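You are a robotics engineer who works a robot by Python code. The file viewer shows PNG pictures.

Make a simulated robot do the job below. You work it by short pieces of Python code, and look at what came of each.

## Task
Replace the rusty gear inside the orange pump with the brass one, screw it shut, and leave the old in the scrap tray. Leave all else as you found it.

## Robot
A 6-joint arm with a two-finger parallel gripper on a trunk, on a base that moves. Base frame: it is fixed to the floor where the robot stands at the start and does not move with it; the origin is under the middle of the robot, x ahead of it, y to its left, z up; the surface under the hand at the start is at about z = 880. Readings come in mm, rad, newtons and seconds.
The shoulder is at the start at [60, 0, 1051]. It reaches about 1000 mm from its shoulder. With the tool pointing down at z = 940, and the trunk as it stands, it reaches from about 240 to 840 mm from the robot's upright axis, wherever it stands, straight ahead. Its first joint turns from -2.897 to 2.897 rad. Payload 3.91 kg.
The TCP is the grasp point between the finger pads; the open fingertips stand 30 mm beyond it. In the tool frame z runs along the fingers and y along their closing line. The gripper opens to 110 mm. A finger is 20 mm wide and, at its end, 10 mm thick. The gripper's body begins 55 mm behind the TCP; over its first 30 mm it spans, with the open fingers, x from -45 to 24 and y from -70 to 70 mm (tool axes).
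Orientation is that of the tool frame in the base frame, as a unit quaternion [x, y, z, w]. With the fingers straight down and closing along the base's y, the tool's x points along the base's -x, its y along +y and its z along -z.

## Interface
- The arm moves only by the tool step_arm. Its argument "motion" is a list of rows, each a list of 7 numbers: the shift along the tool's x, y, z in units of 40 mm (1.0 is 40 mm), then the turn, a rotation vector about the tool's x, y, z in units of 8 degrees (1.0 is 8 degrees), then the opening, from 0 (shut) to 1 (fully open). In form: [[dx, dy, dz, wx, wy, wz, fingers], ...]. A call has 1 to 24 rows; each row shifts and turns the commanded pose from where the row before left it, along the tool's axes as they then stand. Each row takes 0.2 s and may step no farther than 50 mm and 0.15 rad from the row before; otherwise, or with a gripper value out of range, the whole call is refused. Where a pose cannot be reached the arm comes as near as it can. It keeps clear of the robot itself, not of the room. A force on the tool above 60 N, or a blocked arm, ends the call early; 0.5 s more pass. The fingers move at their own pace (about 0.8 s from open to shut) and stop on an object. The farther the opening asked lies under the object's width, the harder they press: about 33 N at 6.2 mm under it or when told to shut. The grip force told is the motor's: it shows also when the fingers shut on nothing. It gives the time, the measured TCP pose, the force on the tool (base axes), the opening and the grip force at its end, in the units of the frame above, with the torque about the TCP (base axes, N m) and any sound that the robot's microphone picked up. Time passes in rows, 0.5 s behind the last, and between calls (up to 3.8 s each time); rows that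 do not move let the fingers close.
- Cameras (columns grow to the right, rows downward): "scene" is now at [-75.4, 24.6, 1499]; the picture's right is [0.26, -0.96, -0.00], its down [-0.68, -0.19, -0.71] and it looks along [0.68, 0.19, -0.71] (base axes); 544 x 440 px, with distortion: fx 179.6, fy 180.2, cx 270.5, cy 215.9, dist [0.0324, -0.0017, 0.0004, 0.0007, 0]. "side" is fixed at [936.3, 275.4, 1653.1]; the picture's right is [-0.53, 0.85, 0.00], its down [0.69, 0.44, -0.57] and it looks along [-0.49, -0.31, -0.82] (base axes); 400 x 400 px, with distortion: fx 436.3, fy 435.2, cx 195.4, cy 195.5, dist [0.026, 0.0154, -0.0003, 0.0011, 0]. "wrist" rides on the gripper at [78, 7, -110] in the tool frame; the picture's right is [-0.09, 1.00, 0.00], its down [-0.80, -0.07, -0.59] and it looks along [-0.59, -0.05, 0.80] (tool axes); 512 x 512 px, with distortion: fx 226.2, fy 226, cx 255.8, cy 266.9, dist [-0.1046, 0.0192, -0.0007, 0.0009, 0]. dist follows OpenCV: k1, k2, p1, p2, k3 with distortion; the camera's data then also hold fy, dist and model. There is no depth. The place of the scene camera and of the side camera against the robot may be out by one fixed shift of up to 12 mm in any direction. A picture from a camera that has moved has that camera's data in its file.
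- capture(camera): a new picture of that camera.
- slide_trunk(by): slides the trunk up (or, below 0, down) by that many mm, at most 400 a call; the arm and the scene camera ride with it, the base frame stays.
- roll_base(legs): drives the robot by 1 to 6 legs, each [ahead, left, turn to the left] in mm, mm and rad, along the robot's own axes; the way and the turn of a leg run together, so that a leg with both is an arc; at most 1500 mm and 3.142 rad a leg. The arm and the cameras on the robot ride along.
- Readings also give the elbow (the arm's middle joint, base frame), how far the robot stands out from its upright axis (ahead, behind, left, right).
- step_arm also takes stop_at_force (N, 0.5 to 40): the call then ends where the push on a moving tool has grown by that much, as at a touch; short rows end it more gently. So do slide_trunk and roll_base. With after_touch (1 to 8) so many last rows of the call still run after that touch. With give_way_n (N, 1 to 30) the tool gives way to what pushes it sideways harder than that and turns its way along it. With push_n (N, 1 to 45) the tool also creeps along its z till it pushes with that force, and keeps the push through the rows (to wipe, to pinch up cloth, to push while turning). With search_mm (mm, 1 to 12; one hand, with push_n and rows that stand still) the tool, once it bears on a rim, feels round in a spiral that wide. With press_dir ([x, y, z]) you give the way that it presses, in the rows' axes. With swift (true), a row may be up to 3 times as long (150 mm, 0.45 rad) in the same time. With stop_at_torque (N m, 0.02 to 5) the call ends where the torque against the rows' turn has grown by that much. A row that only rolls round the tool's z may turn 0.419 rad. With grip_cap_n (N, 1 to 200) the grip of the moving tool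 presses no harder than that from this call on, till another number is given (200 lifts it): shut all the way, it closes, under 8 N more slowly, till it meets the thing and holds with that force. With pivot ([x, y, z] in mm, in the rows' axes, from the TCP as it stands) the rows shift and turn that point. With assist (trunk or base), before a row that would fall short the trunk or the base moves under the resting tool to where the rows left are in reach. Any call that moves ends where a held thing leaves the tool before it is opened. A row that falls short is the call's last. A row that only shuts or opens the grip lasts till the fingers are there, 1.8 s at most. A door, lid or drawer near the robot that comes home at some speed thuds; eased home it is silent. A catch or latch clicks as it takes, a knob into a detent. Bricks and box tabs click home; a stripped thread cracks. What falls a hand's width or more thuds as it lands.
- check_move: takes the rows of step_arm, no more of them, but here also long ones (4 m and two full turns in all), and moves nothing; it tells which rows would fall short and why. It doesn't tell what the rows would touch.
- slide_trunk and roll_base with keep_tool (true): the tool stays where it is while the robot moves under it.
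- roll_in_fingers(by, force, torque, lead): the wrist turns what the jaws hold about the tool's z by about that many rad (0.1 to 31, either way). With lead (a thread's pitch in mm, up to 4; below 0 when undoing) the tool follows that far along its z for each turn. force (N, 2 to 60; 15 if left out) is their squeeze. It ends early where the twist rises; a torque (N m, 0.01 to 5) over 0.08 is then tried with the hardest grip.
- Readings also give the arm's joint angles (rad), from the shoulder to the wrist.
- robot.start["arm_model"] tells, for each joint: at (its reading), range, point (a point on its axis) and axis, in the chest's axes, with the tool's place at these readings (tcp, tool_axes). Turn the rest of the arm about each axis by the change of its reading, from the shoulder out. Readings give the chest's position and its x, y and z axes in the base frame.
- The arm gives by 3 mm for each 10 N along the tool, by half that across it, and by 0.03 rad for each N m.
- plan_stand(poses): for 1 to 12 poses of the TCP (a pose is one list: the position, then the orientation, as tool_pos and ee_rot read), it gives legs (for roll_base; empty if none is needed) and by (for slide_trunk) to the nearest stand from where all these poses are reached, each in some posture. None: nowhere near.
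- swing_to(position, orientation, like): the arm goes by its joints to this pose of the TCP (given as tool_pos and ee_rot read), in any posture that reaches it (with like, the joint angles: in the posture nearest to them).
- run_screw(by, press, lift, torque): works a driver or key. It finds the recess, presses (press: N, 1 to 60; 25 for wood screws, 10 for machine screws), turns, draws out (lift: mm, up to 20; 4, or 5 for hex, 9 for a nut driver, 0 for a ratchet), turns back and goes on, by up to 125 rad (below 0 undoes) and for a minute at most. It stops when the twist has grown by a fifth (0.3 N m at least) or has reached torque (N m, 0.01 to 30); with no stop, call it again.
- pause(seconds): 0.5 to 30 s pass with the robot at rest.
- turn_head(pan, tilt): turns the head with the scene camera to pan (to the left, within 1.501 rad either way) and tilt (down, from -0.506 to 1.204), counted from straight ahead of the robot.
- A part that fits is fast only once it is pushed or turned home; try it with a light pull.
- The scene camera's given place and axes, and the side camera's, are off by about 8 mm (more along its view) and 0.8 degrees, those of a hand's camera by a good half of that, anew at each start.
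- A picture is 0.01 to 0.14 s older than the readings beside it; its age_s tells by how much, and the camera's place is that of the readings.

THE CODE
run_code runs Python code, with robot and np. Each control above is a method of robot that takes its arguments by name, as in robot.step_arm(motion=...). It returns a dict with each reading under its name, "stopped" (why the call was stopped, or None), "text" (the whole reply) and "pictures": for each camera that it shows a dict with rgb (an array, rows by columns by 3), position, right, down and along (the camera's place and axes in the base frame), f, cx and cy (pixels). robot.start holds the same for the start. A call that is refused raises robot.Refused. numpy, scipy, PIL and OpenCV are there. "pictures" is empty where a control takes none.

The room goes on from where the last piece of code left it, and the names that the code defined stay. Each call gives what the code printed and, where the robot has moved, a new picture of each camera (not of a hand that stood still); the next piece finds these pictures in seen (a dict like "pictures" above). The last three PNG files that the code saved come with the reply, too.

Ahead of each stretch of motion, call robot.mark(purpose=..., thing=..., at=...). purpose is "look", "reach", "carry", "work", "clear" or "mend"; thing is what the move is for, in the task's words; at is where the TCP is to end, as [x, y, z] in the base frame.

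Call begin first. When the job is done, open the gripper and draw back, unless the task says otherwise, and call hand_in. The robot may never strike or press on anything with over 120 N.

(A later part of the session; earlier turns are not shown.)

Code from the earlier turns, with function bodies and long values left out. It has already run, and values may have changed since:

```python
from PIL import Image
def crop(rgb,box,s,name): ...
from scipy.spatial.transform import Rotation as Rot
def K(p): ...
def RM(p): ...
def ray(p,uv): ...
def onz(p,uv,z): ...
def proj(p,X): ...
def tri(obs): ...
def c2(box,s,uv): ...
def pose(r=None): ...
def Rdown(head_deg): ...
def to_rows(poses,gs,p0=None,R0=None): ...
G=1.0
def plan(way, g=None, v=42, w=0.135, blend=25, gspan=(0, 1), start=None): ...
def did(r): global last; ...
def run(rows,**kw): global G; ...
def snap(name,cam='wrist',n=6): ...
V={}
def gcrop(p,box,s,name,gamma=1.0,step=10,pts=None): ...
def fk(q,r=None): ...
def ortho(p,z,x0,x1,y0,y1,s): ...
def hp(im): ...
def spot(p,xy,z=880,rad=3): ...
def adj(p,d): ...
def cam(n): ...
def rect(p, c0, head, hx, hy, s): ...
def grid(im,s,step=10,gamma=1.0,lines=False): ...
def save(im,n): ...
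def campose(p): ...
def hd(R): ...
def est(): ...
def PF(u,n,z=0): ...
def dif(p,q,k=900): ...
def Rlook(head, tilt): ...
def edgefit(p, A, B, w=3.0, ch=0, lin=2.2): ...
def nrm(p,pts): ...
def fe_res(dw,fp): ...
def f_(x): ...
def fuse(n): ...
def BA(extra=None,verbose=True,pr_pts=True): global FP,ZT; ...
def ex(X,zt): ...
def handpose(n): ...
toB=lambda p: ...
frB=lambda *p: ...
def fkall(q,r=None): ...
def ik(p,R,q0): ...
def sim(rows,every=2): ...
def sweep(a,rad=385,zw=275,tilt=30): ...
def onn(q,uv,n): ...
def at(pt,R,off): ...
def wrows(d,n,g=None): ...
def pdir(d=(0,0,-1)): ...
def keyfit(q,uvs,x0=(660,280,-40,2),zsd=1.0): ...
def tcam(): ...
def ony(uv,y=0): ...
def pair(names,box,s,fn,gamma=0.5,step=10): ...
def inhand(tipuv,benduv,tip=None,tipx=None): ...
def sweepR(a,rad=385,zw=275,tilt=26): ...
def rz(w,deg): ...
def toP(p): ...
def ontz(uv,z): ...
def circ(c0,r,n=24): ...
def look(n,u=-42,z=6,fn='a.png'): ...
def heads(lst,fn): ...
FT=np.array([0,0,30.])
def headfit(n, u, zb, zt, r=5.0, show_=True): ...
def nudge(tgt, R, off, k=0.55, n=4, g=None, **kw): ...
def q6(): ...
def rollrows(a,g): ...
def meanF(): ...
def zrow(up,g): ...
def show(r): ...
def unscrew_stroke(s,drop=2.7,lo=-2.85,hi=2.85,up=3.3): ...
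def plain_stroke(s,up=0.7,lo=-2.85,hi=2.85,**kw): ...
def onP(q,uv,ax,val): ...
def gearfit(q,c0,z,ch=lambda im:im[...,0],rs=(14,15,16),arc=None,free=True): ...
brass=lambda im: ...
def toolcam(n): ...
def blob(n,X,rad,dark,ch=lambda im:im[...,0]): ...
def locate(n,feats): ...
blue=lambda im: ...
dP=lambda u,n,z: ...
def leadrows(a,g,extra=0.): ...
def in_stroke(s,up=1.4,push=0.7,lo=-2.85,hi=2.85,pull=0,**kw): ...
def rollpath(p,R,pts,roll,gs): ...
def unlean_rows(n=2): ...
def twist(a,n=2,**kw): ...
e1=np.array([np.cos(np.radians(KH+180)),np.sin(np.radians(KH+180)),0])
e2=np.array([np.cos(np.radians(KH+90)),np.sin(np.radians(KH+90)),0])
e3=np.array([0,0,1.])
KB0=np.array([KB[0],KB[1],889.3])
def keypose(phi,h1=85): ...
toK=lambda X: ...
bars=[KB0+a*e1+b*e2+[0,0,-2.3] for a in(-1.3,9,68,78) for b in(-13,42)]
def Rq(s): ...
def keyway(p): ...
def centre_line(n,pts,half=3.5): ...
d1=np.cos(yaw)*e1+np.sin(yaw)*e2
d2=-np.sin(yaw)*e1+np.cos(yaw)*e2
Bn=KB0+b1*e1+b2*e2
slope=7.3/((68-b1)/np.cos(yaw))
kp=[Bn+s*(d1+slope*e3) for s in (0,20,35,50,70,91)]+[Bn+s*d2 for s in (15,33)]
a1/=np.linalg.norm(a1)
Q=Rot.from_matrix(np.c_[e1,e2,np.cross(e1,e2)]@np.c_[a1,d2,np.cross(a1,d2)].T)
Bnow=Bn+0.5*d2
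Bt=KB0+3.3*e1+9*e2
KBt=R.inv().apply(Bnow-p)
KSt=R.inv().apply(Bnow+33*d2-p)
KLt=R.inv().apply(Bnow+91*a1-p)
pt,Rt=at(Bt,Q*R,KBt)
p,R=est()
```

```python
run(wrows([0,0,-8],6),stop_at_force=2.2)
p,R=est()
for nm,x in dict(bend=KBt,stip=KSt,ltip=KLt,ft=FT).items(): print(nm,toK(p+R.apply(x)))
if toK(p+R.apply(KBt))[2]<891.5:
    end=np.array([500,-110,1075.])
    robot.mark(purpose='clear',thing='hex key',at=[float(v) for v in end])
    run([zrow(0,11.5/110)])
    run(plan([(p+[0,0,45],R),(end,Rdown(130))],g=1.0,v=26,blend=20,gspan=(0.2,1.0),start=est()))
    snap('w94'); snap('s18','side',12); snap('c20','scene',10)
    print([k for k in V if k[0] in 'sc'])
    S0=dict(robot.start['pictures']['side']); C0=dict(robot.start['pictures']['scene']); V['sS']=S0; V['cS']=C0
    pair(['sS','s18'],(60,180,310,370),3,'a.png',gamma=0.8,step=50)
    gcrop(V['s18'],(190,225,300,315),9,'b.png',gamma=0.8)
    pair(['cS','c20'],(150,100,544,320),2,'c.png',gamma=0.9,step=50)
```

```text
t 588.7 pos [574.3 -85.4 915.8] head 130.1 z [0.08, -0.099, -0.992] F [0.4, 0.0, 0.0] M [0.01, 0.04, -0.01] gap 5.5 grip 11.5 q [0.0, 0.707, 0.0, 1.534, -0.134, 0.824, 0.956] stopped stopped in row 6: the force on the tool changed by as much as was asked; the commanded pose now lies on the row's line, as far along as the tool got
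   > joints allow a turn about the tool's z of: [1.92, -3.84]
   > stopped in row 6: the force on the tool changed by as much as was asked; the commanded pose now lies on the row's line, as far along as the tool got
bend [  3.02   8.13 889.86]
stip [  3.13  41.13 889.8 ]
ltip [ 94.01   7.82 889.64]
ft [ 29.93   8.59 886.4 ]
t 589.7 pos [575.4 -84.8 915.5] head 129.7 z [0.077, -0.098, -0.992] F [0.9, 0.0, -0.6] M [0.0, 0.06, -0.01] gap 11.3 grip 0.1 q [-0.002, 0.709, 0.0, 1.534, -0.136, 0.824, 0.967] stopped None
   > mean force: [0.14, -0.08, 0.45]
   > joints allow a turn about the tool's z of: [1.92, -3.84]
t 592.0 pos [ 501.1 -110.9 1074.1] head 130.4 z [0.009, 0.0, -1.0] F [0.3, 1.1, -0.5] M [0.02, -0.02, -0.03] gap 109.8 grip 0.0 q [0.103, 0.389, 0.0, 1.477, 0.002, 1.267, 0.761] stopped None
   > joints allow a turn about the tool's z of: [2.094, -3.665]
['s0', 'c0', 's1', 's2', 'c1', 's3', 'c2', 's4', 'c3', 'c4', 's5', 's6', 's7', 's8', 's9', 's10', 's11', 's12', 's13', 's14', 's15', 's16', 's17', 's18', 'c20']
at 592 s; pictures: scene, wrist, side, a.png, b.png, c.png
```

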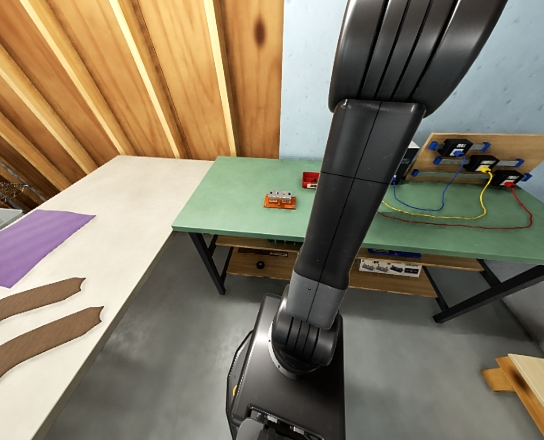

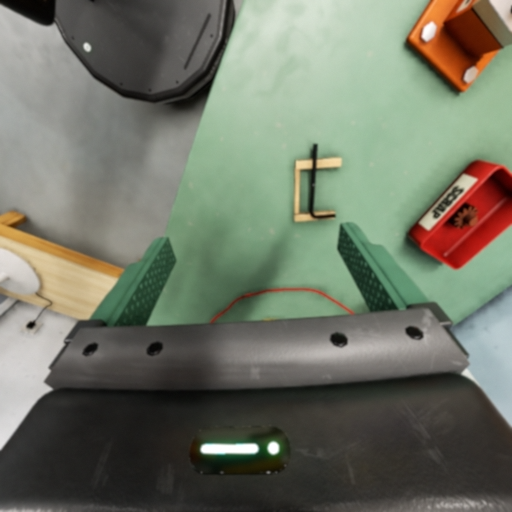

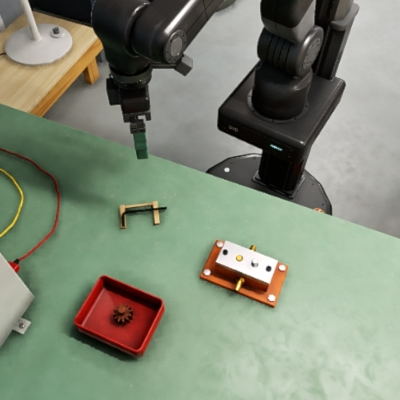

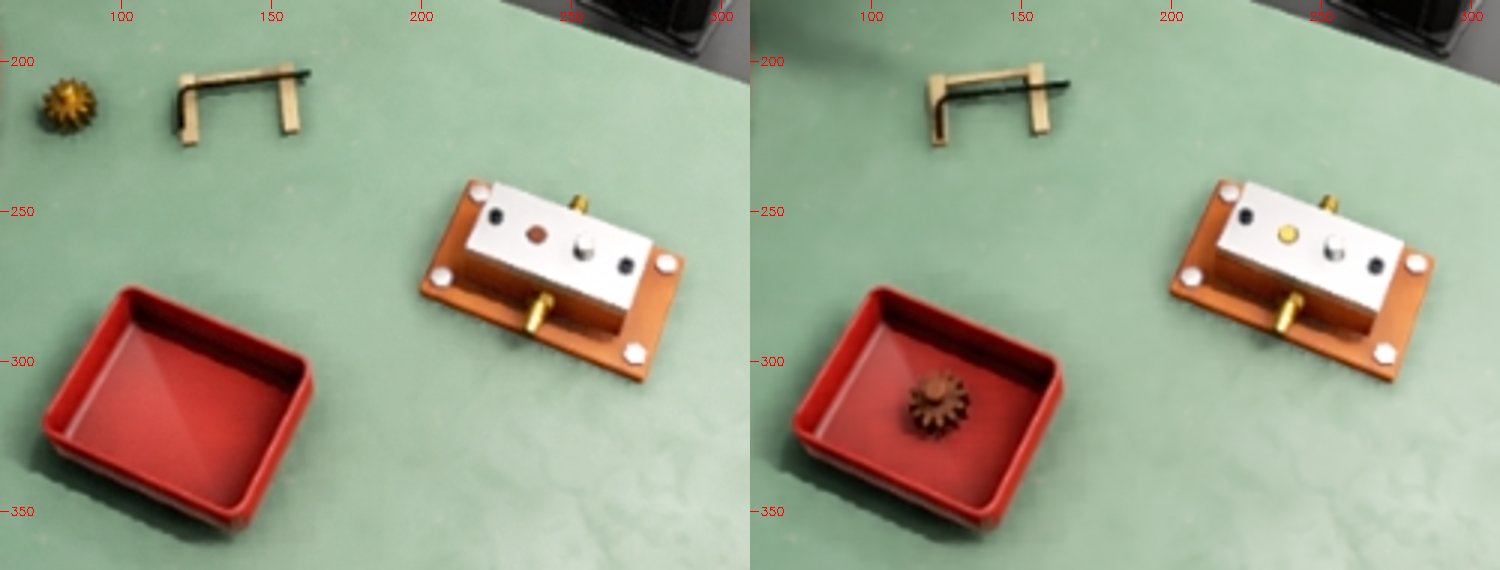

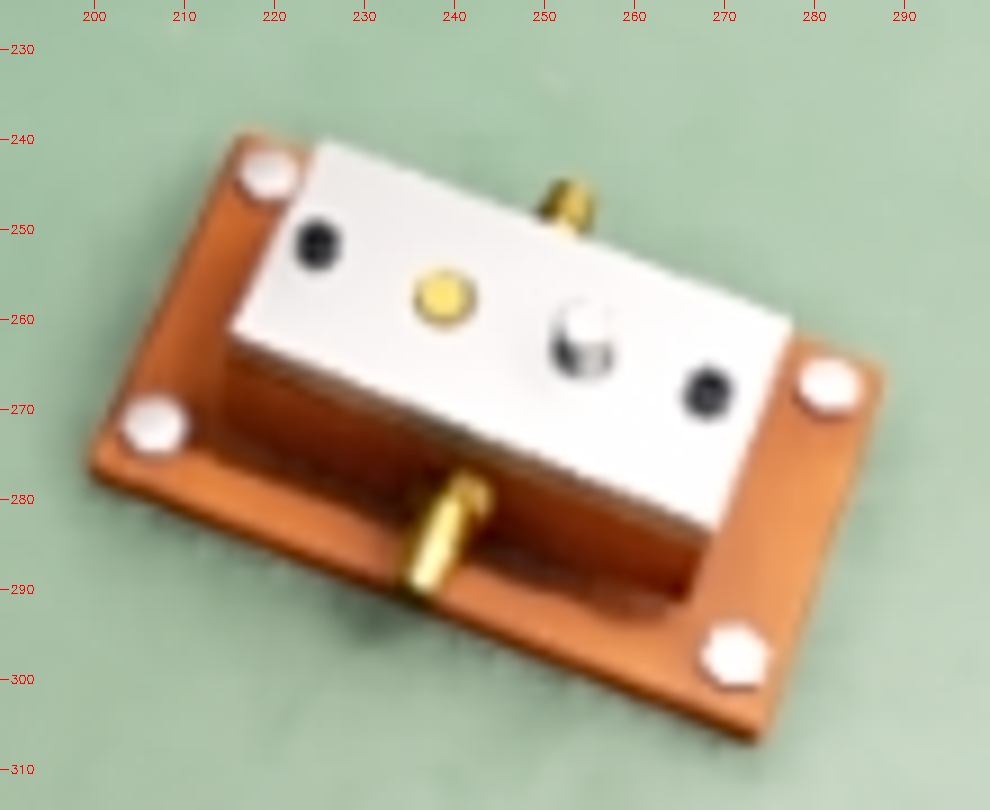

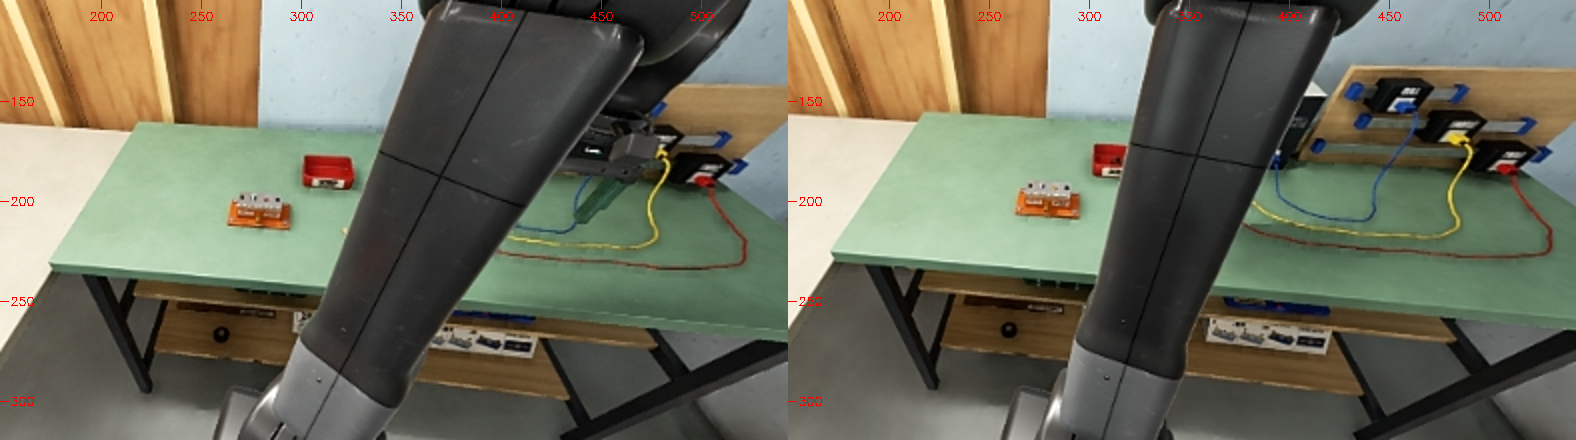

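```python
a=np.asarray(V['s0']['rgb'],float); b=V['s18']['rgb']
d=np.clip(np.abs(a-b*(a[300:,300:].mean()/b[300:,300:].mean()))*4,0,255)
im=np.hstack([a,b,d]).astype(np.uint8)
Image.fromarray(im).resize((1680,560),Image.BICUBIC).save('a.png')
```

```text
at 592 s; pictures: a.png
```

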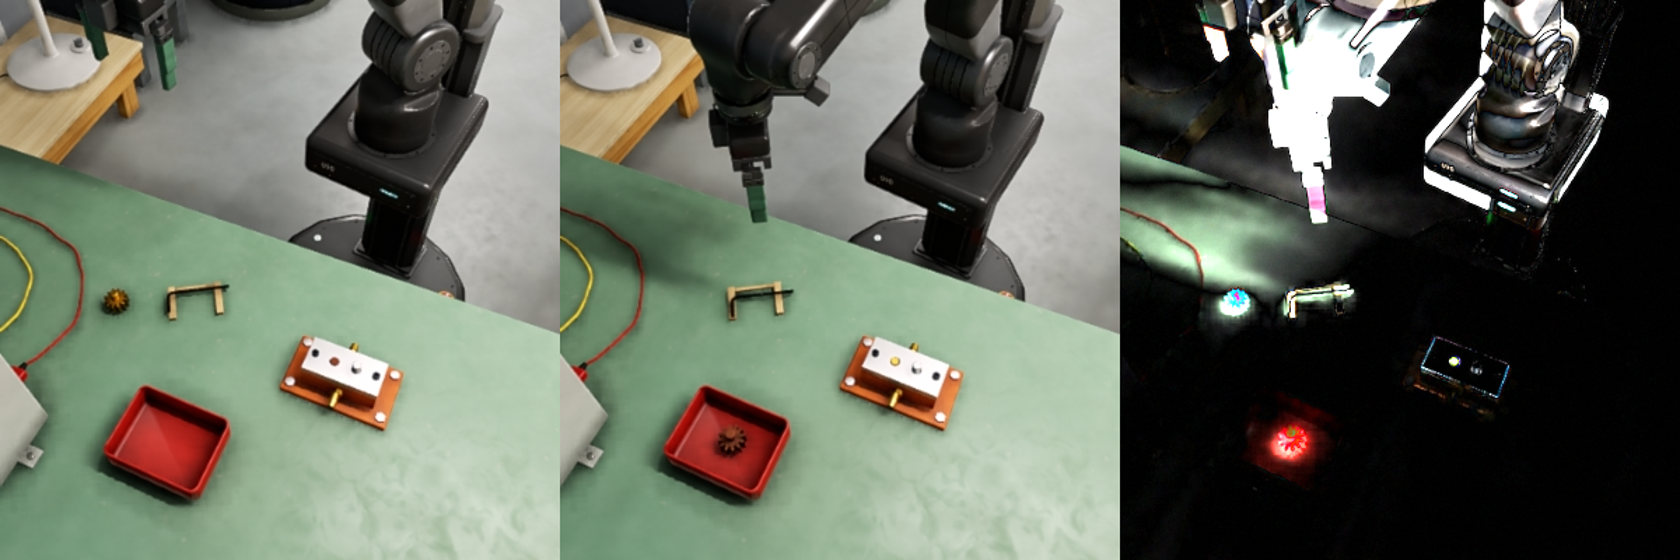

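Request:
hand_in()

```text
Handed in.
```

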